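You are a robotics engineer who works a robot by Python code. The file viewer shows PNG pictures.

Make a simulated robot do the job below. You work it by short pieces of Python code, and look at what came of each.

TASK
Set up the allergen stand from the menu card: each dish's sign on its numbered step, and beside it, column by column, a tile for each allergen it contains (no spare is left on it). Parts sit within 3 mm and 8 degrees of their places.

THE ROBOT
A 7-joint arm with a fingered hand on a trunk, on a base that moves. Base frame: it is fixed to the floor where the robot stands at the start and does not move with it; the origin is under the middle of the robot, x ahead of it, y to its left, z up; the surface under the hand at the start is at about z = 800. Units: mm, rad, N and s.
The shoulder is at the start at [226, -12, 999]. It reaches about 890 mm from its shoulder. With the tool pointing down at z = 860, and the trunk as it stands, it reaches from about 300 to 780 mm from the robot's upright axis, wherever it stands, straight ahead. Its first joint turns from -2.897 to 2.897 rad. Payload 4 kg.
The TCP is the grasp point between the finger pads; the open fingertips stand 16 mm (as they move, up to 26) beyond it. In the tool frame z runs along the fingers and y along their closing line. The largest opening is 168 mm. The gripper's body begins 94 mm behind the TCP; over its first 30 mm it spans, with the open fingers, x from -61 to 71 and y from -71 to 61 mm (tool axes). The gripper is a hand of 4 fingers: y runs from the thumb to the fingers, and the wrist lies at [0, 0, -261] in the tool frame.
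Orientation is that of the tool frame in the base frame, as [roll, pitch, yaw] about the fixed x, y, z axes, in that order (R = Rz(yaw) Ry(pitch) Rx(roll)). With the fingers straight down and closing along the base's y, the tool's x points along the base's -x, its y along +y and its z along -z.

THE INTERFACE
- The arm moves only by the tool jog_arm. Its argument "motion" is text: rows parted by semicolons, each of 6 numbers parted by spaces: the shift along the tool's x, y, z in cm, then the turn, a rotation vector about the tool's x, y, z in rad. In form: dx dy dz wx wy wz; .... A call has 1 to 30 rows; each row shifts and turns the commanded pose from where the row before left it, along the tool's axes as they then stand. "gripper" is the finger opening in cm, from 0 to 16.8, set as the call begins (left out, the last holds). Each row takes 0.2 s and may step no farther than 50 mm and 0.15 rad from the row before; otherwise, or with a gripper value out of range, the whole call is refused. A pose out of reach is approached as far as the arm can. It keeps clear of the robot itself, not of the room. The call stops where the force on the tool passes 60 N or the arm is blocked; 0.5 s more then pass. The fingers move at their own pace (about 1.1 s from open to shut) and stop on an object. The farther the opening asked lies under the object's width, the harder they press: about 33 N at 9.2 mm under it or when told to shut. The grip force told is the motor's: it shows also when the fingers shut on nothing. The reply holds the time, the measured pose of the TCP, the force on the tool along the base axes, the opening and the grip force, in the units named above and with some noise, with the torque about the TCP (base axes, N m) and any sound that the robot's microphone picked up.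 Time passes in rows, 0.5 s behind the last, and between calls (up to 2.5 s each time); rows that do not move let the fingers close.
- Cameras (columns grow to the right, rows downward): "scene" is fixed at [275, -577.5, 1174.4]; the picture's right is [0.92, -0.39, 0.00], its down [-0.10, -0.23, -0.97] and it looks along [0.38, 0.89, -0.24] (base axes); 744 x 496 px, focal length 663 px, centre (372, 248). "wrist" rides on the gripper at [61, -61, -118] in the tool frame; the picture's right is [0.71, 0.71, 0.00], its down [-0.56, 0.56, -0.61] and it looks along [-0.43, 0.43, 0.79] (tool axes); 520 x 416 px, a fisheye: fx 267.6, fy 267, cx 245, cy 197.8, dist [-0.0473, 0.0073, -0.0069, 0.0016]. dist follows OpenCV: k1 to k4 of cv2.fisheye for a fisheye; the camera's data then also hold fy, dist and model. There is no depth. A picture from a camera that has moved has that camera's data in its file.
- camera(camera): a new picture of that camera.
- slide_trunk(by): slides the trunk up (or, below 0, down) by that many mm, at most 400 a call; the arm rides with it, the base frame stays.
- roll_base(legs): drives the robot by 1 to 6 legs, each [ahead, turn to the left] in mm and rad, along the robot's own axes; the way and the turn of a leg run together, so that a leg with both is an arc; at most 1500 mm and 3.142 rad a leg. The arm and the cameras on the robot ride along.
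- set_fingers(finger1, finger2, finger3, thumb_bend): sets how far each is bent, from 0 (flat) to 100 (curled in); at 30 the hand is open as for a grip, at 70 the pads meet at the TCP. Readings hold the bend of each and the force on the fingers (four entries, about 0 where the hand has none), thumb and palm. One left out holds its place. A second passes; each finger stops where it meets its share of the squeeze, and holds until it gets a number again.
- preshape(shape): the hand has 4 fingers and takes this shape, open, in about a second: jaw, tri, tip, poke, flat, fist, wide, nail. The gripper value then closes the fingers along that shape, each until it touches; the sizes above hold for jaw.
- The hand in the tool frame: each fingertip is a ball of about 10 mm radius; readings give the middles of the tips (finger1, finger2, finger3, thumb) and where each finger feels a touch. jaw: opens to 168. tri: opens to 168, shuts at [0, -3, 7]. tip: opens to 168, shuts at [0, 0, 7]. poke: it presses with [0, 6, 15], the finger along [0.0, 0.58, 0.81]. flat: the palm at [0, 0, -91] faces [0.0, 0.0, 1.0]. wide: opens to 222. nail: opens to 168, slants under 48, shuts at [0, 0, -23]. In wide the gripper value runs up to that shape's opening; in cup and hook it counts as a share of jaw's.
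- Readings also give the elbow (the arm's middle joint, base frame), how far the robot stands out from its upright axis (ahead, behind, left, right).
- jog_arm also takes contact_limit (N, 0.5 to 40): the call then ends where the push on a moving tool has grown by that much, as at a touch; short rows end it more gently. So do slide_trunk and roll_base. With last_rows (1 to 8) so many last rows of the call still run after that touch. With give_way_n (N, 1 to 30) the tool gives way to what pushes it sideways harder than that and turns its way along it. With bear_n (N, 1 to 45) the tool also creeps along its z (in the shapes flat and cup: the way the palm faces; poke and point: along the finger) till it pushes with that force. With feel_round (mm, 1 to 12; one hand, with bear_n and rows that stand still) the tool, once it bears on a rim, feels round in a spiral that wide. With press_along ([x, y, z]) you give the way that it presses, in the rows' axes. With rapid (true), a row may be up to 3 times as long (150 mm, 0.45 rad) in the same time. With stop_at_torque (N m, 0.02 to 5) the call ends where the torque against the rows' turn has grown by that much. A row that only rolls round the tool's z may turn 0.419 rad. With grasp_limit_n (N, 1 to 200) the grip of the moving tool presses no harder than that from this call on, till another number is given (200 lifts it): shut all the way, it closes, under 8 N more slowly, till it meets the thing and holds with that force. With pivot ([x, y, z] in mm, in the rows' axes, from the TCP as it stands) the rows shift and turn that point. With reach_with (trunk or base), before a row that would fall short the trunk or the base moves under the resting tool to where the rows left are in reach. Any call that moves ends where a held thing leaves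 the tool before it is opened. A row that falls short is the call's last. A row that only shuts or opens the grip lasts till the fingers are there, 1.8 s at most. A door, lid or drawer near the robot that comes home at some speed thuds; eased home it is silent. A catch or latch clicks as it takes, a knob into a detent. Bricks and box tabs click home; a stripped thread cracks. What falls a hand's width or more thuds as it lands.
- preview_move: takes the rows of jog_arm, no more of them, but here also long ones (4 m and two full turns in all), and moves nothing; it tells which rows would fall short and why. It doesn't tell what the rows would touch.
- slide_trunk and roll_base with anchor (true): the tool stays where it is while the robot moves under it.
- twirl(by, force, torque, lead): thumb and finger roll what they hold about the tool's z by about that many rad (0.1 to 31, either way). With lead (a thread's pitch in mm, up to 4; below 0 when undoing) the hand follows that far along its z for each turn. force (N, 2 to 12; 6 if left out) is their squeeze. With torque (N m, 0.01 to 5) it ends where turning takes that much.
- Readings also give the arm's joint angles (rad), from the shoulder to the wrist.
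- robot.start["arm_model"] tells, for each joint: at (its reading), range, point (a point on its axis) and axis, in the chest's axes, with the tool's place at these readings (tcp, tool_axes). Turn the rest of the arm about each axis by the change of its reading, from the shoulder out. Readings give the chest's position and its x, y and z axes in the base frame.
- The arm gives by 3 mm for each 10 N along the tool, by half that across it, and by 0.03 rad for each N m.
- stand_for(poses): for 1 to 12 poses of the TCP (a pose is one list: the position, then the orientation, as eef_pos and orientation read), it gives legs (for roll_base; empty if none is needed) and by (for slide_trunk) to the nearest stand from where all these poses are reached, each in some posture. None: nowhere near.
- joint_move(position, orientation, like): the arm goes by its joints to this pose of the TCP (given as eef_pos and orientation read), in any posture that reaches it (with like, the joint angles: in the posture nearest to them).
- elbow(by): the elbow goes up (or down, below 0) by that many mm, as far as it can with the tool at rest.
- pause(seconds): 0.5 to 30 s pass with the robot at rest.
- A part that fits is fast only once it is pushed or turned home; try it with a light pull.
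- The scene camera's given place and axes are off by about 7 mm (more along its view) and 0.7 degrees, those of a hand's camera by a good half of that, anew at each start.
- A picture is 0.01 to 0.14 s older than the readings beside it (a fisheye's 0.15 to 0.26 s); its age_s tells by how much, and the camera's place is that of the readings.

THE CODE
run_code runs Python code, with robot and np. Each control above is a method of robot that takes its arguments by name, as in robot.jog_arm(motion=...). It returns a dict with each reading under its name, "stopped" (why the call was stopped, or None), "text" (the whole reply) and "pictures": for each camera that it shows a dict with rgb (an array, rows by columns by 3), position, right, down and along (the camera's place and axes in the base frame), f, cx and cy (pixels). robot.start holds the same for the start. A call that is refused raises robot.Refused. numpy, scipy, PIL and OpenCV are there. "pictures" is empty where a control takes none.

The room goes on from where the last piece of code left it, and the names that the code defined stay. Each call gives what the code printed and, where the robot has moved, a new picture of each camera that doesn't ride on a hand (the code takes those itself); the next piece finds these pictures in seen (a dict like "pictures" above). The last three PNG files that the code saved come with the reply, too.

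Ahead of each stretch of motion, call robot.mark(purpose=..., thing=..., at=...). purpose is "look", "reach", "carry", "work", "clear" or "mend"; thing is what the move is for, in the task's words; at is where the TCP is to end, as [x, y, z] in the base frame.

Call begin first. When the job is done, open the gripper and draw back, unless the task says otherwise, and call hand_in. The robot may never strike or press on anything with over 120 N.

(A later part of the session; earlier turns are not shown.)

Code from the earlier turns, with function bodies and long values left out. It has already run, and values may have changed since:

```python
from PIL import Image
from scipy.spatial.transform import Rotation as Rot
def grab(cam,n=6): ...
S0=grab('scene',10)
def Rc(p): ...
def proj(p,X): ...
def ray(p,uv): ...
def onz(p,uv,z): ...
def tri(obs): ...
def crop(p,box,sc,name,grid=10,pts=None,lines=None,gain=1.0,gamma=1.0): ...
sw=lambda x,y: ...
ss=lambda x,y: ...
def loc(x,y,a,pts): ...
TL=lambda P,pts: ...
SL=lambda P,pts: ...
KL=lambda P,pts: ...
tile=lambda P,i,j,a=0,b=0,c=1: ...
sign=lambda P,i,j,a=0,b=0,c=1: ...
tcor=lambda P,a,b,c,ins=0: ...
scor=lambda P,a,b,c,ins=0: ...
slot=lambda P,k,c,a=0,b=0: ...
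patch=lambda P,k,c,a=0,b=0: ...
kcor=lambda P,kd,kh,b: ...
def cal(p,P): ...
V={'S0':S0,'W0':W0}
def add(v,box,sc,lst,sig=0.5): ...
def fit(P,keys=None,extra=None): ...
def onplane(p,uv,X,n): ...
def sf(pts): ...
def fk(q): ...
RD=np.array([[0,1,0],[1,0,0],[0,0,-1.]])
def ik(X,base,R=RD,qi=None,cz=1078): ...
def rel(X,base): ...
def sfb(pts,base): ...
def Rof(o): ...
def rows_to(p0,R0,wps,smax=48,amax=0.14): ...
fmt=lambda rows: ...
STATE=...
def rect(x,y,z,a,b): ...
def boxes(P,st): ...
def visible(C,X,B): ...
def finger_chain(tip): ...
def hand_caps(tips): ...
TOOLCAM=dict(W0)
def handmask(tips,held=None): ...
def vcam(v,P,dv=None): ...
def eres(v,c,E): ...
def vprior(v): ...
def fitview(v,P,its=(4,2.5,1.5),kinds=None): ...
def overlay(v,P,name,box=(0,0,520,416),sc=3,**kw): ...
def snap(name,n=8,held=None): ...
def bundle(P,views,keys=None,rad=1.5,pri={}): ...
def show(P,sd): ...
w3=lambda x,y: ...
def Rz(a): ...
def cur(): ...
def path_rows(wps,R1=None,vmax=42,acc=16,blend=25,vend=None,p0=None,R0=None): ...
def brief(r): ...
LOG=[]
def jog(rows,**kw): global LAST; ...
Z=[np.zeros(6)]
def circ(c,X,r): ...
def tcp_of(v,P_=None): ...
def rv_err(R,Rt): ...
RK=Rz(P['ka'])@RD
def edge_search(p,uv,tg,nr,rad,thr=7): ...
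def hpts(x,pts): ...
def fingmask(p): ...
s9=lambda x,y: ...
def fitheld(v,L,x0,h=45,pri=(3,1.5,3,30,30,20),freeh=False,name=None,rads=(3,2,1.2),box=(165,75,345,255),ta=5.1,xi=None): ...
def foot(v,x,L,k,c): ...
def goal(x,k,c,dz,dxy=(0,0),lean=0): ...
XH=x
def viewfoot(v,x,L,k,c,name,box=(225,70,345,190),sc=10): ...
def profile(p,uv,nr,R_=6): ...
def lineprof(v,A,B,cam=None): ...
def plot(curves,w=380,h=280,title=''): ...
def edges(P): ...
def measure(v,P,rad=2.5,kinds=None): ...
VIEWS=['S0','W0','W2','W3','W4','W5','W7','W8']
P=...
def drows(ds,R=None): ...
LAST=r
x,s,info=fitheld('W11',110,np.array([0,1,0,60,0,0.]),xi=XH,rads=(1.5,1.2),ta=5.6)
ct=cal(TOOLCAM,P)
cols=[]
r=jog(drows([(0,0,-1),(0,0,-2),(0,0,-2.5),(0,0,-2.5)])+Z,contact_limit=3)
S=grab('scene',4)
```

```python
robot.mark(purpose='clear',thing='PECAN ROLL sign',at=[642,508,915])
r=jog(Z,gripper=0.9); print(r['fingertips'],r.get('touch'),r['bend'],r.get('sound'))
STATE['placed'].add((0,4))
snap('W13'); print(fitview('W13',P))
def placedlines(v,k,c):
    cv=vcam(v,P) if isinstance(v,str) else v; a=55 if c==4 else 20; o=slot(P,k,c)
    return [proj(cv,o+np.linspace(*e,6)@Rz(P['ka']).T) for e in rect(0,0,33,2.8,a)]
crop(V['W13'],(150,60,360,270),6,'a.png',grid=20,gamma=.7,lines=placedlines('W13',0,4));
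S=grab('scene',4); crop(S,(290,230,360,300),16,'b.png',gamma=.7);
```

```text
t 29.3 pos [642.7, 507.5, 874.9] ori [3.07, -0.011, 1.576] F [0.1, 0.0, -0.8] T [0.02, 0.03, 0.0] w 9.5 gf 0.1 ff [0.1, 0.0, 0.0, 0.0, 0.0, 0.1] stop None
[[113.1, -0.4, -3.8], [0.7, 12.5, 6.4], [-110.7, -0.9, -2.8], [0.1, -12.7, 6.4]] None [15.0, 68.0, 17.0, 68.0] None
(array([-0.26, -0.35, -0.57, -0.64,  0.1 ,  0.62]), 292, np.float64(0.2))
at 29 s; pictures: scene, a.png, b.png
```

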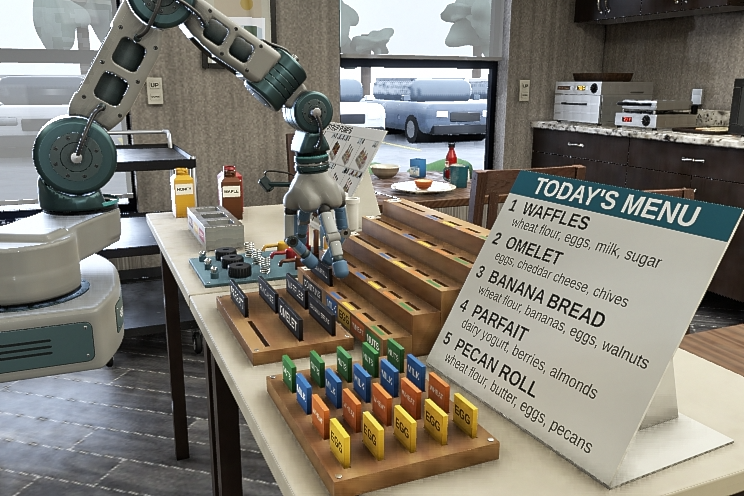

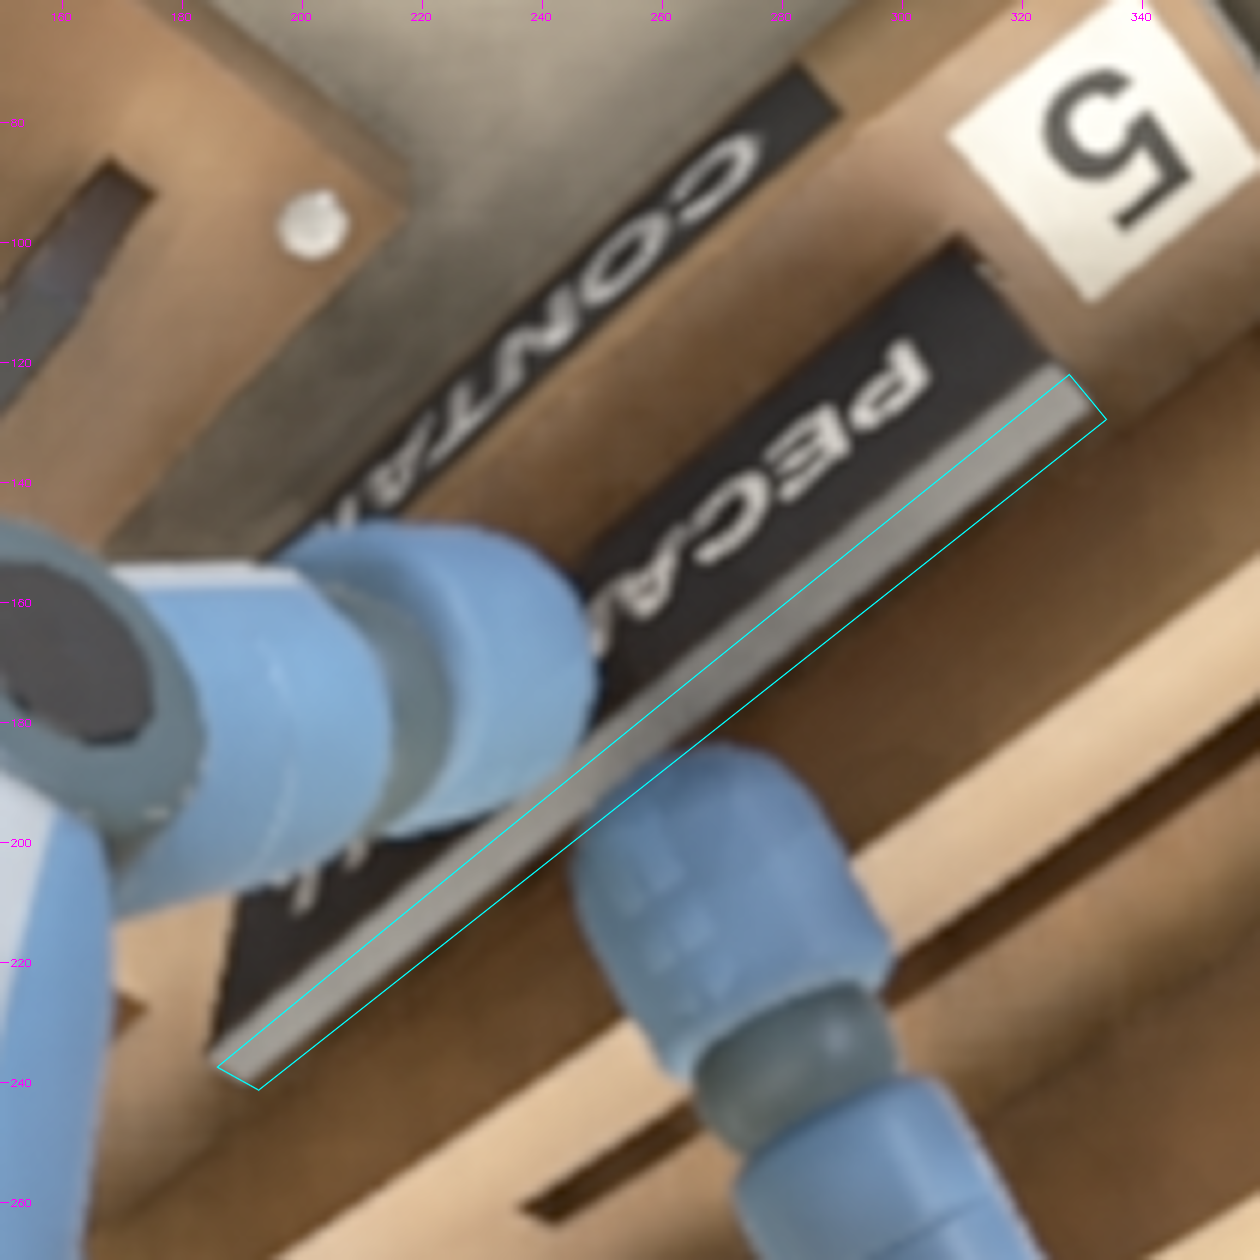

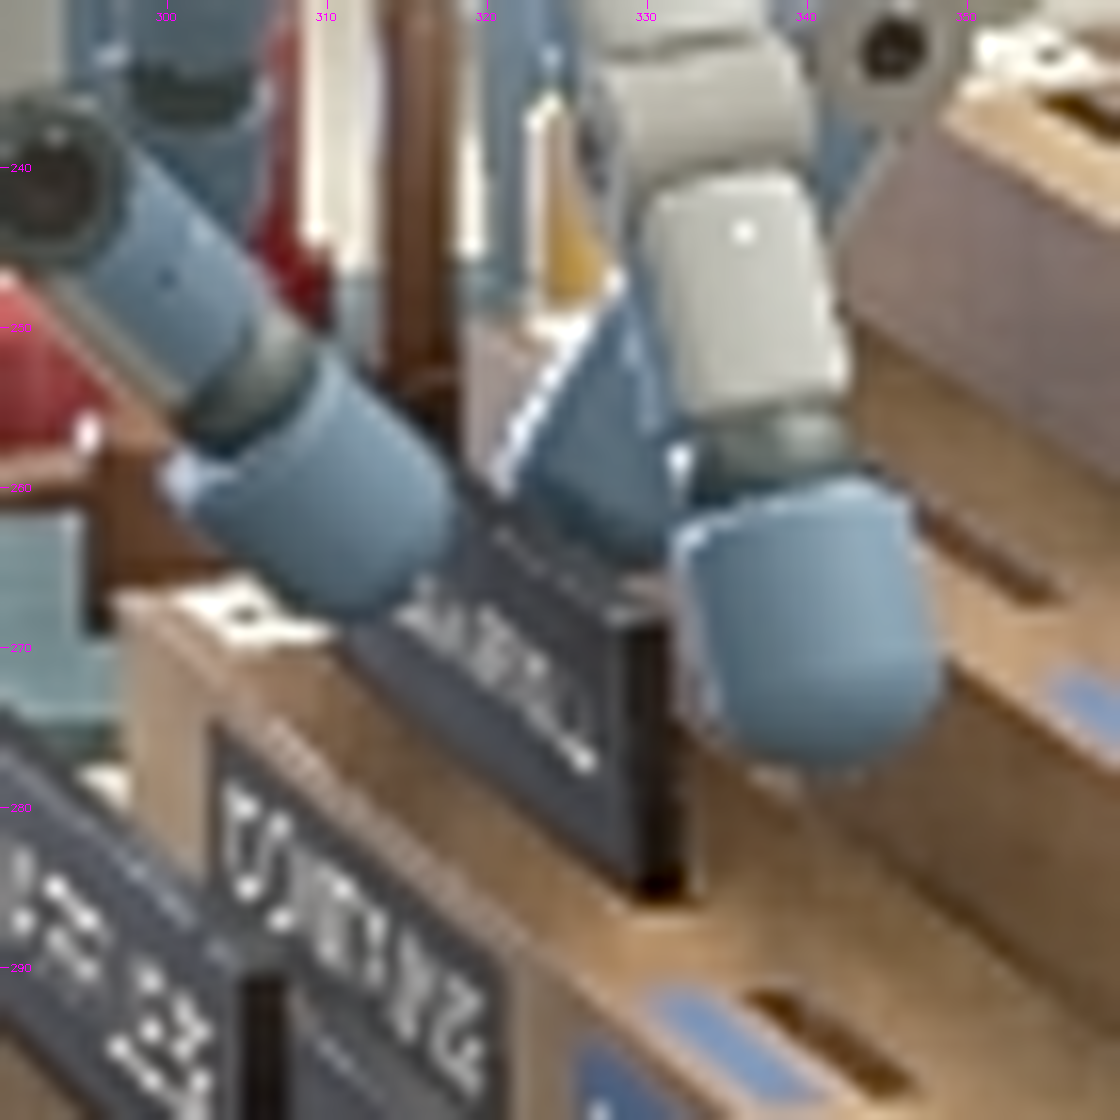

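```python
CMD=list(tcp_of('W13')); STAT=[]
def jog(rows,**kw):
    global LAST
    r=robot.jog_arm(motion=fmt(rows),**kw); LAST=r; LOG.append({k:v for k,v in r.items() if k!='pictures'}); brief(r)
    for w in rows: CMD[0]=CMD[0]+CMD[1]@(np.array(w[:3])*10); CMD[1]=CMD[1]@Rot.from_rotvec(w[3:]).as_matrix()
    if r['stopped']: CMD[0],CMD[1]=cur()
    for ln in r['text'].split('\n'):
        if 'sound' in ln or 'hear' in ln: print(ln)
    return r
NV=[13]
def look(held=None,n=8):
    NV[0]+=1; v='W%d'%NV[0]; snap(v,n,held); f=fitview(v,P); p,R=tcp_of(v)
    STAT.append((v,p-CMD[0],rv_err(R,CMD[1]))); print(v,f[1:],'tcp',np.round(p,1),'vis-cmd',np.round(p-CMD[0],1),rv_err(R,CMD[1]),'vis-eef',np.round(p-V[v]['eef'],1)); return v,p,R
VIEWS+=['W12']
P,sd=bundle(P,VIEWS,rad=1.2); show(P,sd); fitview('W13',P,(1.2,)); CMD=list(tcp_of('W13'))
p,R=CMD; tg=sign(P,0,1)+[0,0,0.5]; RW=Rz(P['sa'])@RD
jog(path_rows([p+[-1,0,14]],R,p0=p,R0=R,vmax=8,acc=8))
robot.mark(purpose='reach',thing='PARFAIT sign',at=[float(x) for x in tg])
p,R=CMD
r=jog(path_rows([p+[-4,0,22],tg+[0,0,55],tg+[0,0,14]],RW,p0=p,R0=R,blend=25)+path_rows([tg],RW,p0=tg+[0,0,14],R0=RW,vmax=7,acc=6)+Z,gripper=2.2); print(r['fingertips'],r['bend'])
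v,p,R=look(); print(np.round(p-tg,1),rv_err(R,RW)); overlay(v,P,'a.png');
```

```text
zt=802.33±2.2, tx=548.61±1.2, ty=47.98±1.0, ta=0.0049±0.0025, th=19.17±0.4, TLx=91.79±0.2, TLy=125.01±0.2, ins=6.91±0.2, px=36.00±0.1, py=57.98±0.1, t=5.87±0.2, w=40.03±0.3, e=33.04±0.2, sx=532.22±1.0, sy=387.53±0.9, sa=0.0051±0.0024, sh=19.10±0.4, SLx=75.00±0.1, SLy=134.84±0.2, spx=49.98±0.1, spy=127.77±0.5, st=5.89±0.1, sw=109.99±0.5, se=32.95±0.2, kx=628.53±1.1, ky=193.29±1.0, ka=0.0040±0.0023, D=45.00±0.1, H=30.02±0.1, H0=34.19±0.4, W=404.78±0.5, ds=18.05±0.1, slw=6.60±0.1, c0=36.01±0.4, cp=57.98±0.1, sll=40.48±0.4, g0=315.00±0.5, gl=111.04±0.5, dp=7.38±0.1, pw=6.36±0.2, pl=39.87±0.5, s0=4.31±2.4, s1=-6.32±2.2, s2=-18.38±1.4, s3=1.31±0.7, s4=6.36±2.2, s5=-3.79±1.0, w0=-0.33±0.9, w1=-2.28±1.5, w2=5.84±1.9, w3=-5.62±1.3, w4=0.11±1.8, w5=1.52±2.0, lx=18.17±0.1, ly=388.00±0.5, la=12.19±0.1, lb=12.18±0.1
t 30.3 pos [643.1, 508.0, 887.5] ori [3.069, -0.013, 1.576] F [0.1, -0.6, 0.1] T [0.0, 0.0, 0.01] w 8.9 gf 0.0 ff [0.1, 0.0, 0.0, 0.0, 0.0, 0.0] stop None
t 32.9 pos [482.6, 453.4, 854.7] ori [-3.14, 0.002, 1.572] F [-0.1, -0.2, 0.5] T [0.01, 0.01, 0.0] w 21.2 gf 0.1 ff [0.0, 0.1, 0.0, 0.0, 0.1, 0.0] stop None
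[[123.7, -0.2, -11.9], [-0.1, 21.2, 7.2], [-124.0, -0.8, -10.8], [-0.8, -20.7, 6.9]] [5.0, 65.0, 5.0, 65.0]
W14 (162, np.float64(0.22)) tcp [480.3 452.9 854.5] vis-cmd [-1.6  1.8 -0.4] [-1.5  2.4 -1.5] vis-eef [-2.3 -0.5 -0.2]
[-1.6  1.8 -0.4] [-1.5  2.4 -1.5]
at 33 s; pictures: scene, a.png
```

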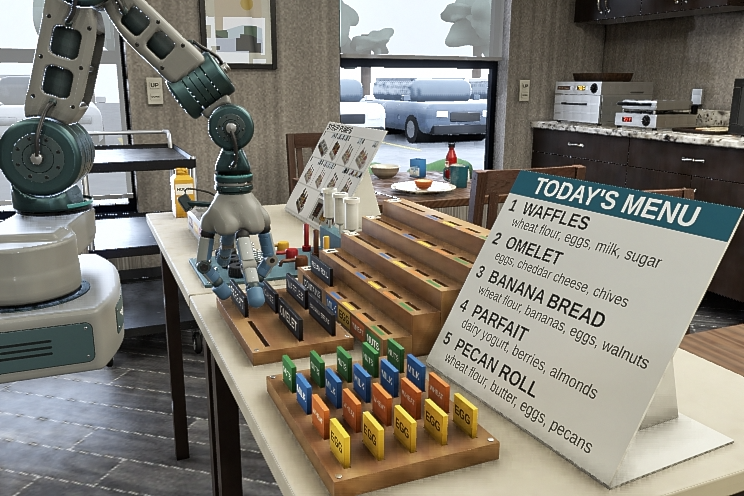

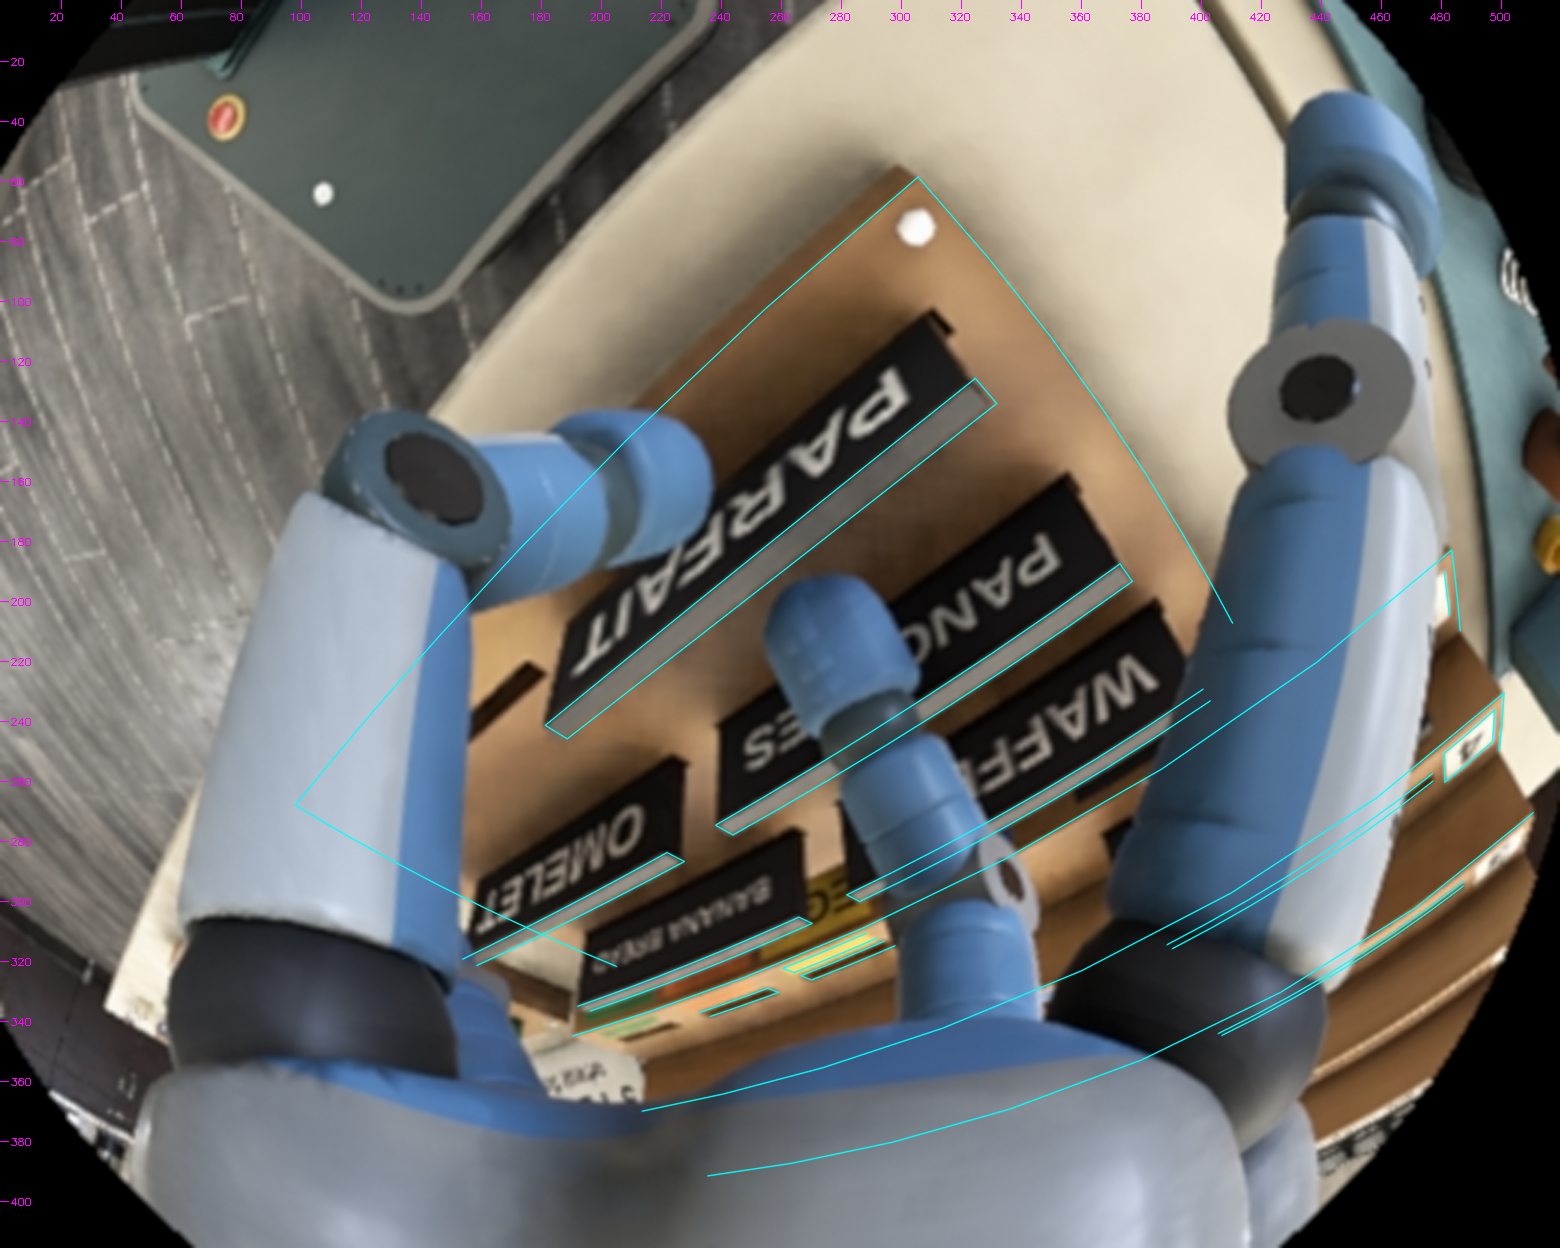

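```python
def fingers(**kw):
    global LAST
    r=robot.set_fingers(**kw); LAST=r; LOG.append({k:v for k,v in r.items() if k!='pictures'}); brief(r); print(r['bend'],r['fingertips'],r.get('touch')); return r
r=fingers(finger2=76,thumb_bend=76)
STATE['signs'].discard((0,1))
v,p,R=look(110)
crop(V[v],(150,60,360,270),6,'a.png',grid=20,gamma=.7);
```

```text
t 34.1 pos [482.3, 453.5, 855.0] ori [-3.14, 0.003, 1.574] F [-1.3, 0.1, -0.3] T [-0.04, 0.03, 0.02] w 110.0 gf 8.6 ff [0.1, 8.5, 0.0, 0.1, 9.3, 0.1] stop None
[5.0, 69.0, 5.0, 72.0] [[123.7, -0.2, -11.9], [0.4, 13.0, 5.6], [-124.0, -0.8, -10.8], [0.2, -5.6, 4.6]] [None, [-0.5, 7.1, 4.0], None, [0.1, 1.6, 5.9]]
W15 (134, np.float64(0.2)) tcp [481.3 452.3 854. ] vis-cmd [-0.6  1.1 -0.8] [-1.4  1.2 -0.4] vis-eef [-1.  -1.2 -1. ]
at 34 s; pictures: scene, a.png
```

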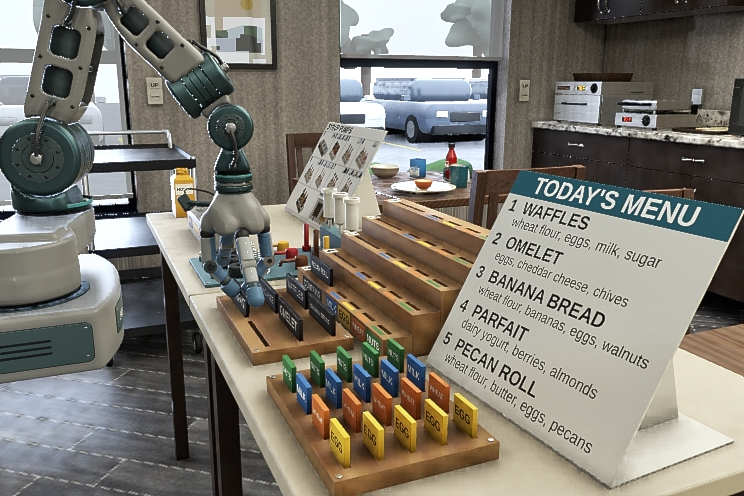

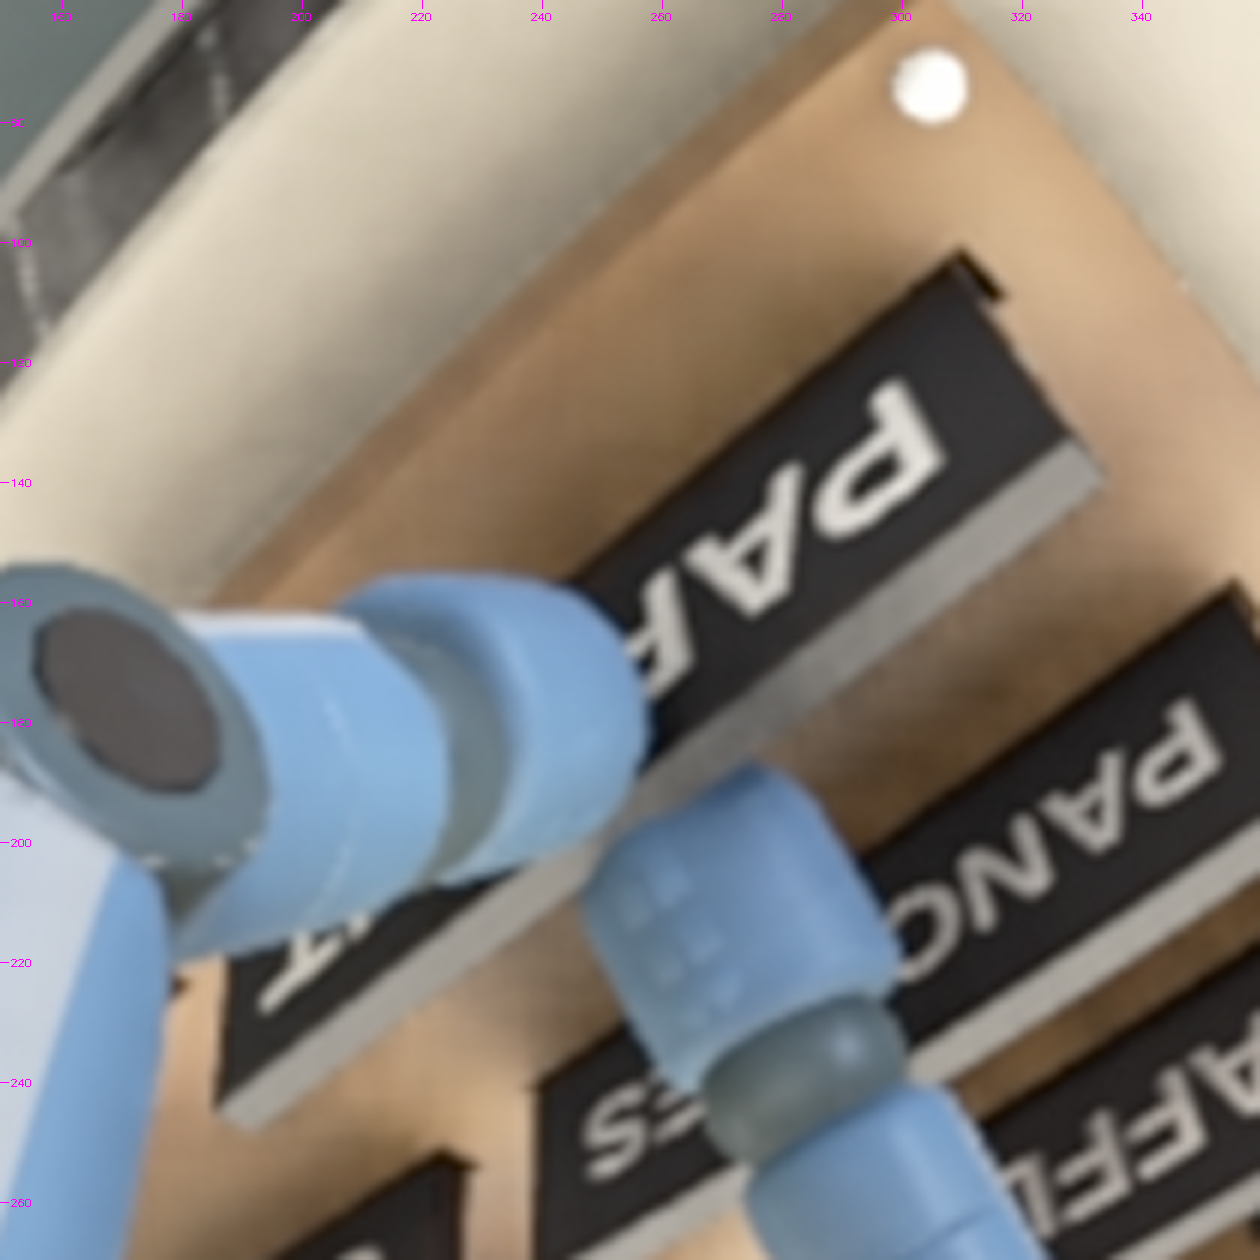

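```python
x0=np.array([-1,4.5,-1.5,70,0,0.])
xa,s,info=fitheld(v,110,x0,h=30,rads=(3,2),ta=5.6); print(np.round(xa,2).tolist(),info)
XH2=np.r_[xa[:3],60,0,0,45,5.6]
g,Rg=goal(XH2,1,4,28); print(g)
robot.mark(purpose='carry',thing='PARFAIT sign',at=[float(x) for x in goal(XH2,1,4,-7)[0]])
p,R=CMD
rows=path_rows([p+[0,0,18]],R,p0=p,R0=R,vmax=9,acc=6)+path_rows([p+[0,0,78],g+[0,0,14],g],Rg,p0=p+[0,0,18],R0=R,blend=[32,12])+Z
r=jog(rows); print(r['fingertips'],r['bend'])
v,p,R=look(110)
x,s,info=fitheld(v,110,XH2[:6],rads=(3,2,1.2),ta=5.6,name='a.png'); print(np.round(x,2).tolist(),info); print(np.round(foot(v,x,110,1,4),2).tolist())
S=grab('scene',4); crop(S,(305,205,380,280),15,'b.png',gamma=.7);
```

```text
[-2.18, 6.59, 2.85, 19.41, -69.25, 43.54, 30.0, 5.27] [(0, 80, -0.08), (1, 65, 0.08), (2, 4, -0.01), (3, 3, 0.83), (4, 12, 0.21), (5, 10, -0.74), (6, 19, -0.33)]
[683.56037452 510.68703381 941.98825226]
t 37.1 pos [683.4, 509.6, 943.7] ori [3.086, 0.003, 1.571] F [1.4, 0.2, -0.2] T [-0.03, 0.02, 0.04] w 109.9 gf 9.1 ff [0.0, 8.8, 0.0, 0.1, 8.9, 0.0] stop None
[[123.7, -0.2, -11.9], [0.4, 13.0, 5.6], [-124.0, -0.8, -10.8], [0.2, -5.4, 4.0]] [5.0, 68.0, 5.0, 73.0]
W16 (464, np.float64(0.2)) tcp [683.8 509.6 945.4] vis-cmd [ 0.3 -1.1  3.4] [-6.3 13.2 -3.6] vis-eef [ 0.4 -0.   1.7]
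[-2.11, 5.68, -0.41, 91.39, 7.33, 2.44, 45.0, 5.49] [(0, 70, -0.01), (1, 64, 0.11), (2, 5, 0.08), (3, 3, 0.05), (4, 10, 0.05), (5, 19, 1.13), (6, 36, 0.0)]
[[-3.18, -55.99, 34.56], [-2.52, 54.01, 34.68], [-0.85, -1.05, 79.58]]
at 37 s; pictures: scene, a.png, b.png
```

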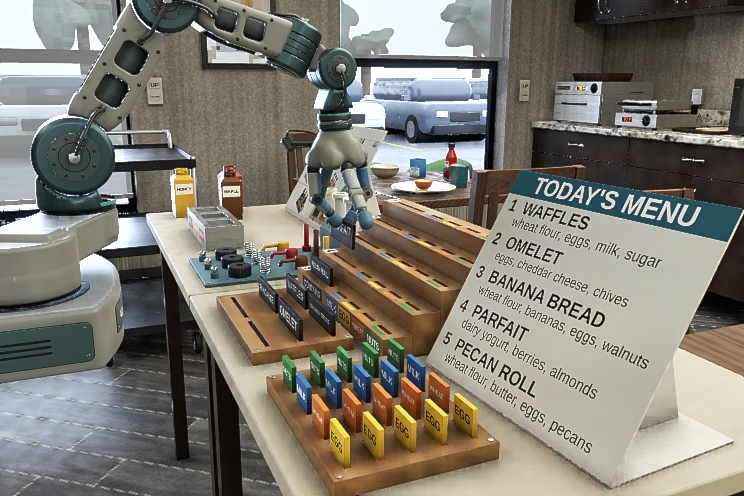

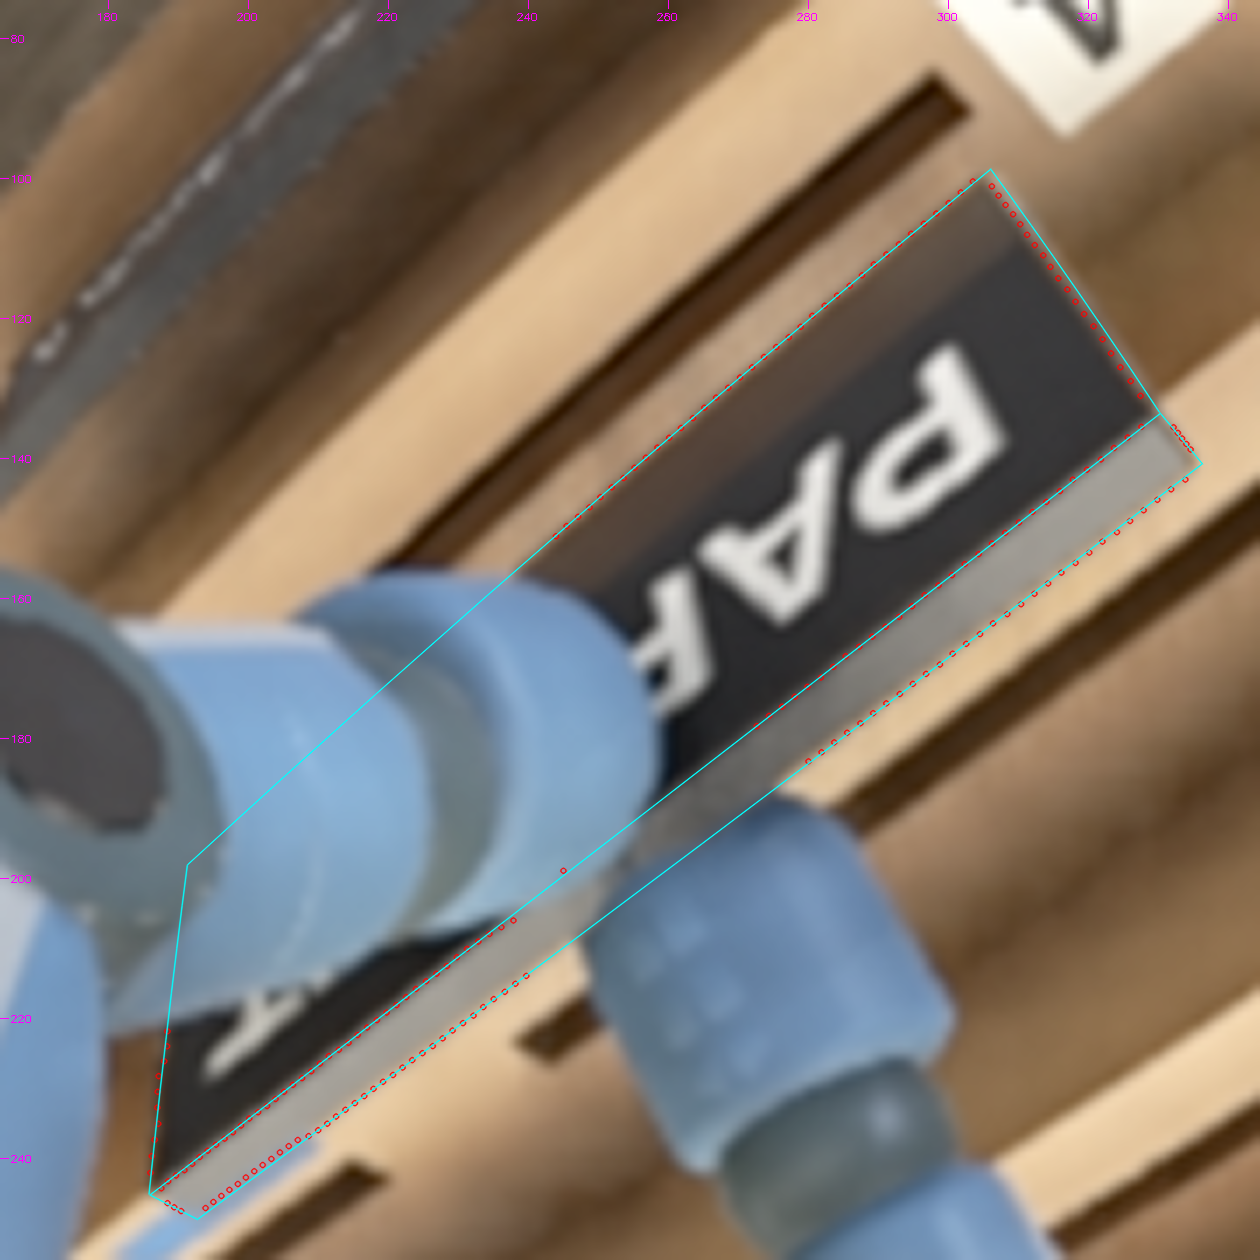

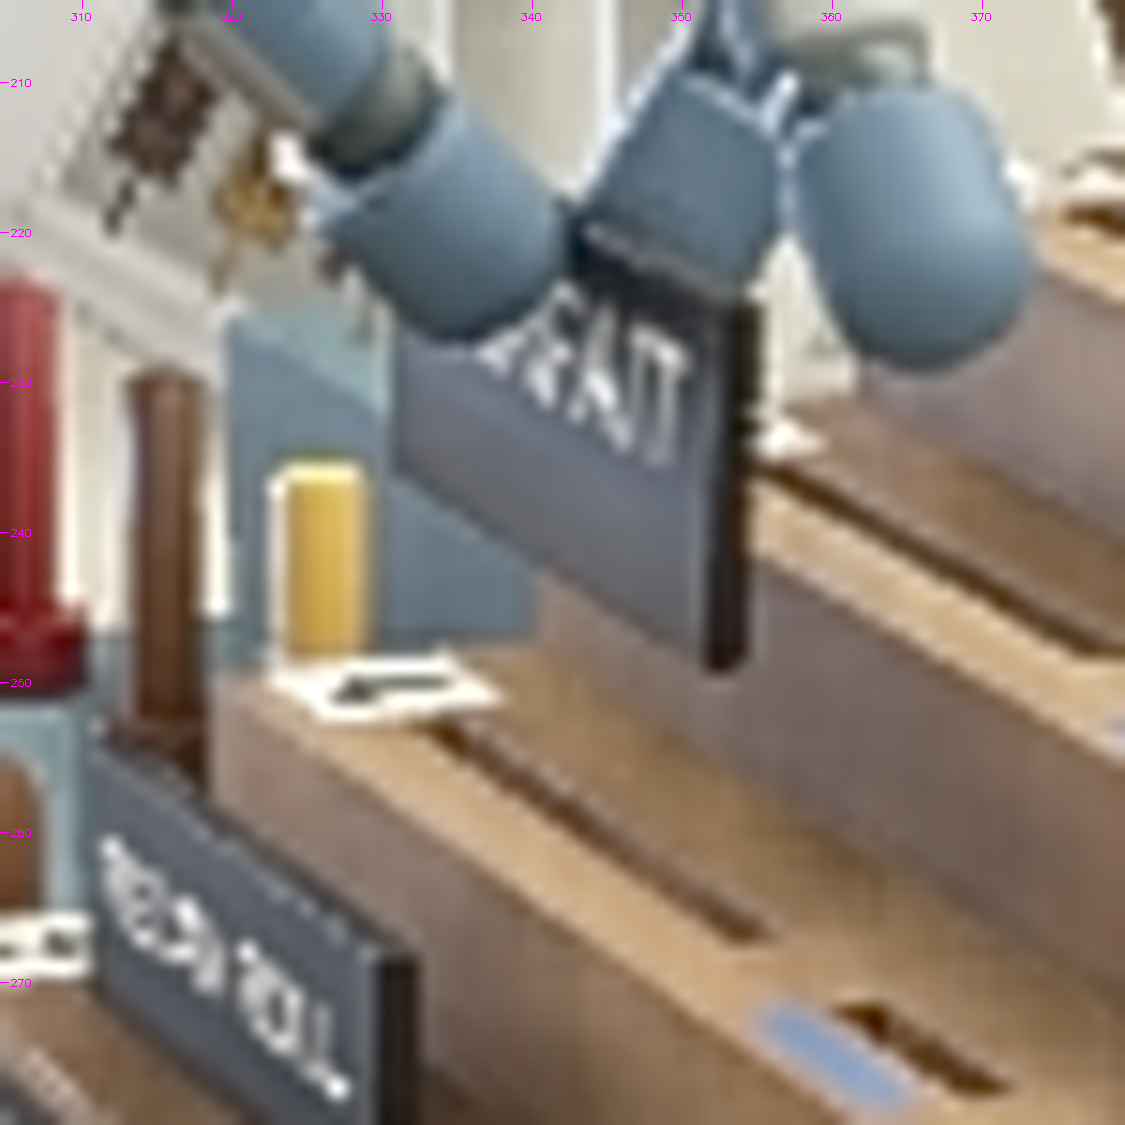

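```python
XH=x.copy(); XH[0]-=0.3
def goal2(x,L,k,c,d,roll=0,lean=0):
    Rg=Rz(P['ka'])@Rot.from_euler('xy',[roll,lean]).as_matrix()@RD@Rot.from_rotvec(x[3:6]/1000).as_matrix().T
    return slot(P,k,c)+Rz(P['ka'])@[d[0],L/2+d[1],d[2]]-Rg@hpts(x,[(L/2,0,x[6])])[0],Rg
g,Rg=goal2(XH,110,1,4,(0,-1.5,2.5),roll=-.03,lean=-.01); print(g-CMD[0],rv_err(Rg,CMD[1]))
r=jog(path_rows([g],Rg,p0=CMD[0],R0=CMD[1],vmax=11,acc=5)+Z+Z)
v,p,R=look(110)
print(np.round(foot(v,XH,110,1,4),2).tolist())
x,s,info=fitheld(v,110,XH[:6],xi=XH,rads=(1.5,1.2),ta=5.6,pri=(1,.7,.7,10,8,5)); print(np.round(x,2).tolist(),info); print(np.round(foot(v,x,110,1,4),2).tolist())
viewfoot(v,XH,110,1,4,'a.png',box=(240,75,335,170),sc=8)
def sceneview(v,x,L,k,c,name,n=4,sc=22):
    S=grab('scene',n); cs=vcam('S0',P); p,R=tcp_of(v); a=L/2; E,N=edges(P); u=proj(cs,slot(P,k,c))[0].astype(int)
    Lh=[proj(cs,p+hpts(x,e)@R.T) for e in [[(-a,-3,0),(-a,3,0),(-a,3,45),(-a,-3,45),(-a,-3,0),(a,-3,0),(a,-3,45),(-a,-3,45)]]]+[proj(cs,e) for e,n in zip(E,N) if n==('slot',k,c)]
    box=(u[0]-17,u[1]-36,u[0]+17,u[1]+12)
    A=crop(S,box,sc,name,gamma=.7); B=crop(S,box,sc,name,gamma=.7,lines=Lh); Image.fromarray(np.hstack([A,B])).save(name); return S
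S=sceneview(v,XH,110,1,4,'b.png')
```

```text
[  0.67280128   0.05543854 -27.40123174] [-37.2 -41.5   2.5]
t 38.6 pos [684.9, 511.9, 917.2] ori [3.041, 0.039, 1.569] F [-0.2, 0.0, 0.0] T [0.0, -0.01, -0.02] w 109.9 gf 9.6 ff [0.0, 9.0, 0.0, 0.1, 8.9, 0.0] stop None
W17 (410, np.float64(0.18)) tcp [684.6 510.9 915.7] vis-cmd [0.4 0.1 1.1] [-1.8  1.6 -6.8] vis-eef [-0.3 -1.  -1.5]
[[-0.12, -56.42, 7.01], [0.65, 53.52, 3.51], [-0.11, -0.02, 50.24]]
[-2.61, 5.85, -0.19, 90.29, 8.1, 1.53, 45.0, 5.52] [(0, 68, -0.0), (1, 63, 0.0), (2, 5, 0.0), (3, 3, 0.0), (4, 11, -0.12), (5, 19, 0.28), (6, 30, 0.0)]
[[0.18, -56.61, 6.77], [0.84, 53.34, 3.35], [0.09, -0.23, 50.04]]
at 39 s; pictures: scene, a.png, b.png
```

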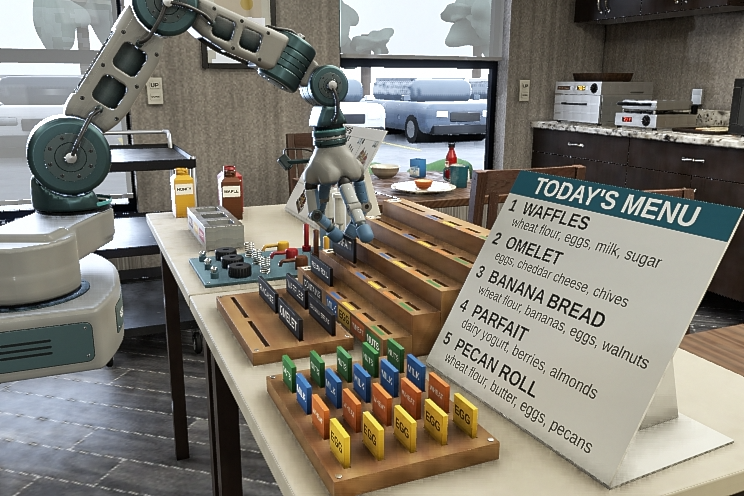

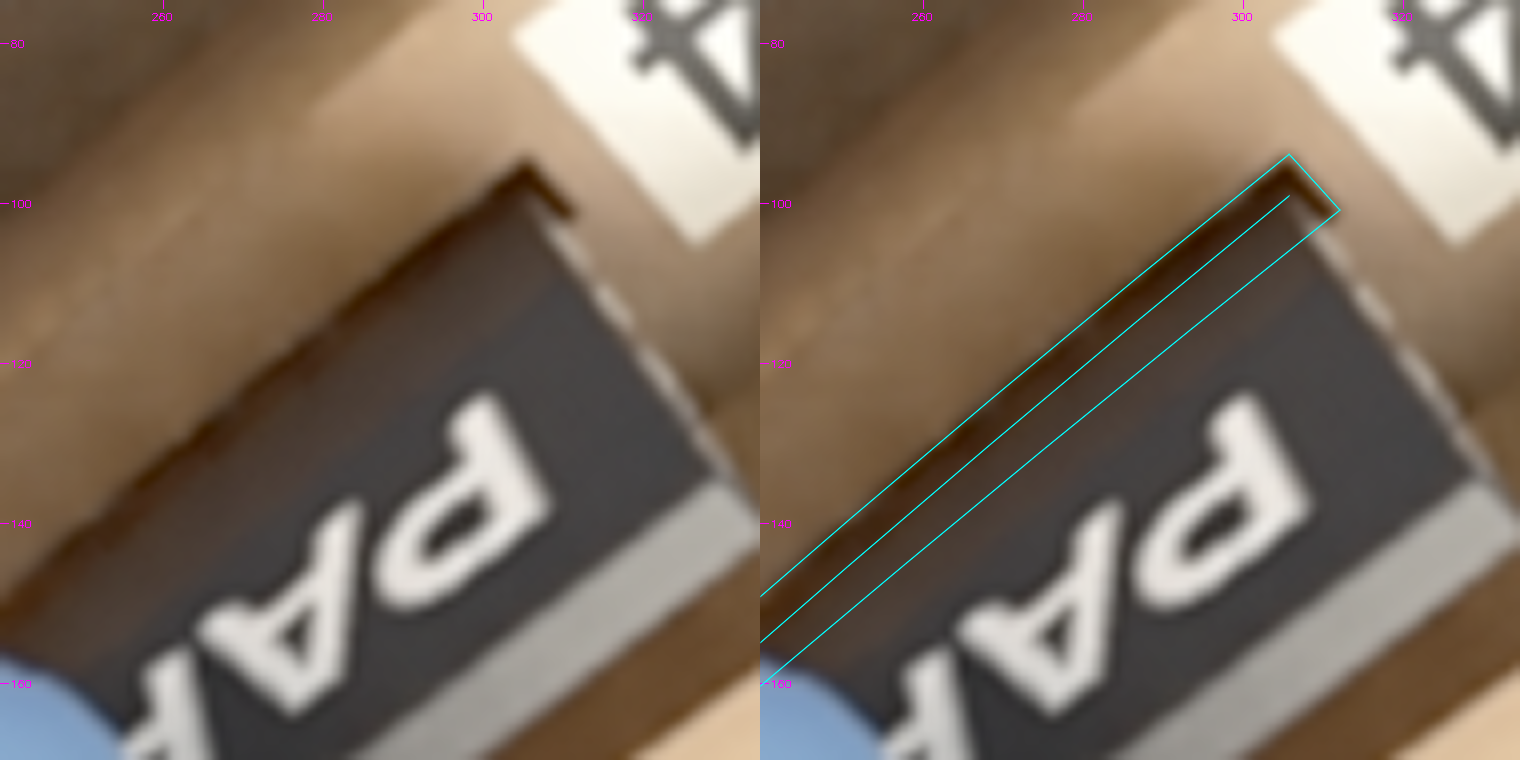

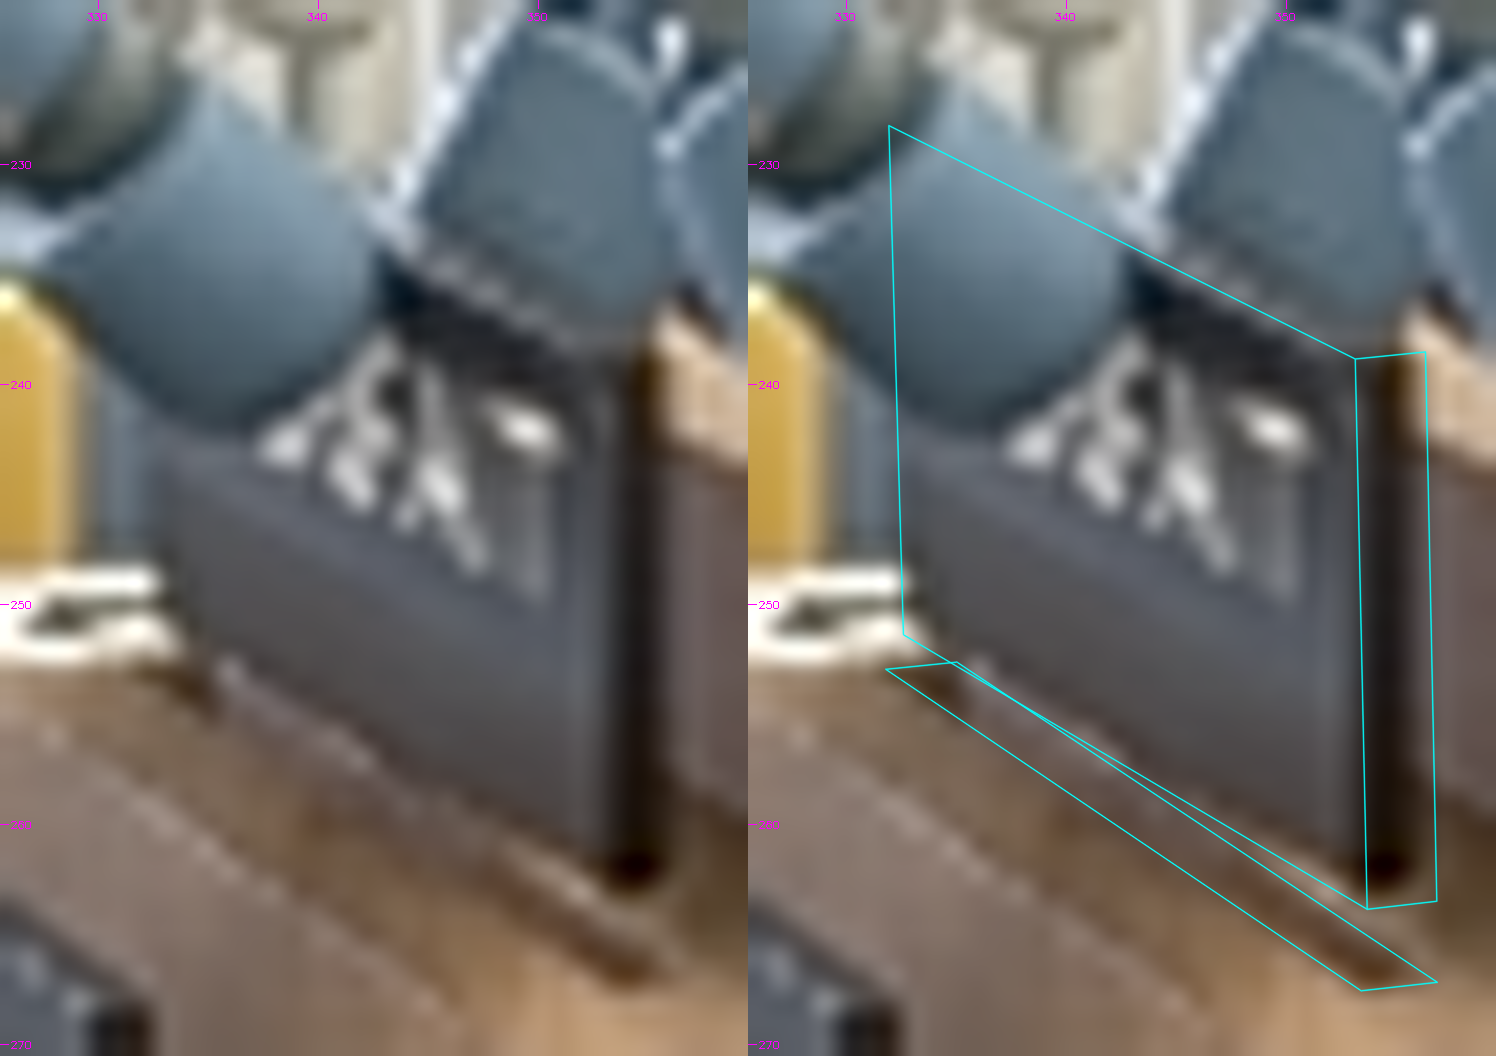

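```python
def pose_rows(p0,R0,poses):
    rows=[]
    for g,Rg in poses: rows.append(np.r_[R0.T@(g-p0)/10,Rot.from_matrix(R0.T@Rg).as_rotvec()]); p0,R0=g,Rg
    return rows
def insert(v,x,L,k,c,dx=0,dy0=-1.5,roll=-.03,lean=-.01,depth=7.3,lim=3,z0=None):
    p,R=tcp_of(v); zl=foot(v,x,L,k,c)[1,2] if z0 is None else z0
    seq=[((dx,dy0,max(min(zl-1,1.5),zl-4)),roll),((dx,dy0,-.3),roll),((dx,dy0+.4,-1.8),roll),((dx,.4,-2.3),roll),((dx,.4,-3.5),roll*.65),((dx,.2,-5.4),roll*.3),((dx,0,-depth),0)]
    return jog(pose_rows(p,R,[goal2(x,L,k,c,d,ro,lean) for d,ro in seq]),contact_limit=lim)
r=insert(v,XH,110,1,4,dx=-.1)
v,p,R=look(110); print(np.round(foot(v,XH,110,1,4),2).tolist(),r['fingertips'])
viewfoot(v,XH,110,1,4,'a.png',box=(240,75,335,170),sc=8); S=sceneview(v,XH,110,1,4,'b.png')
```

```text
t 40.5 pos [684.8, 509.7, 903.4] ori [3.036, 0.008, 1.576] F [0.7, -0.5, -0.3] T [0.0, 0.0, 0.01] w 109.9 gf 9.4 ff [0.0, 8.9, 0.0, 0.0, 8.8, 0.0] stop None
W18 (374, np.float64(0.19)) tcp [684.6 510.7 902.6] vis-cmd [ 0.8 -0.1  0.5] [-7.2  1.4 -4.4] vis-eef [-0.2  1.  -0.8]
[[0.5, -55.4, -7.65], [0.23, 54.6, -8.24], [-0.1, -0.16, 37.05]] [[123.7, -0.2, -11.9], [0.4, 13.0, 5.6], [-124.0, -0.8, -10.8], [0.2, -5.4, 4.0]]
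at 40 s; pictures: scene, a.png, b.png
```

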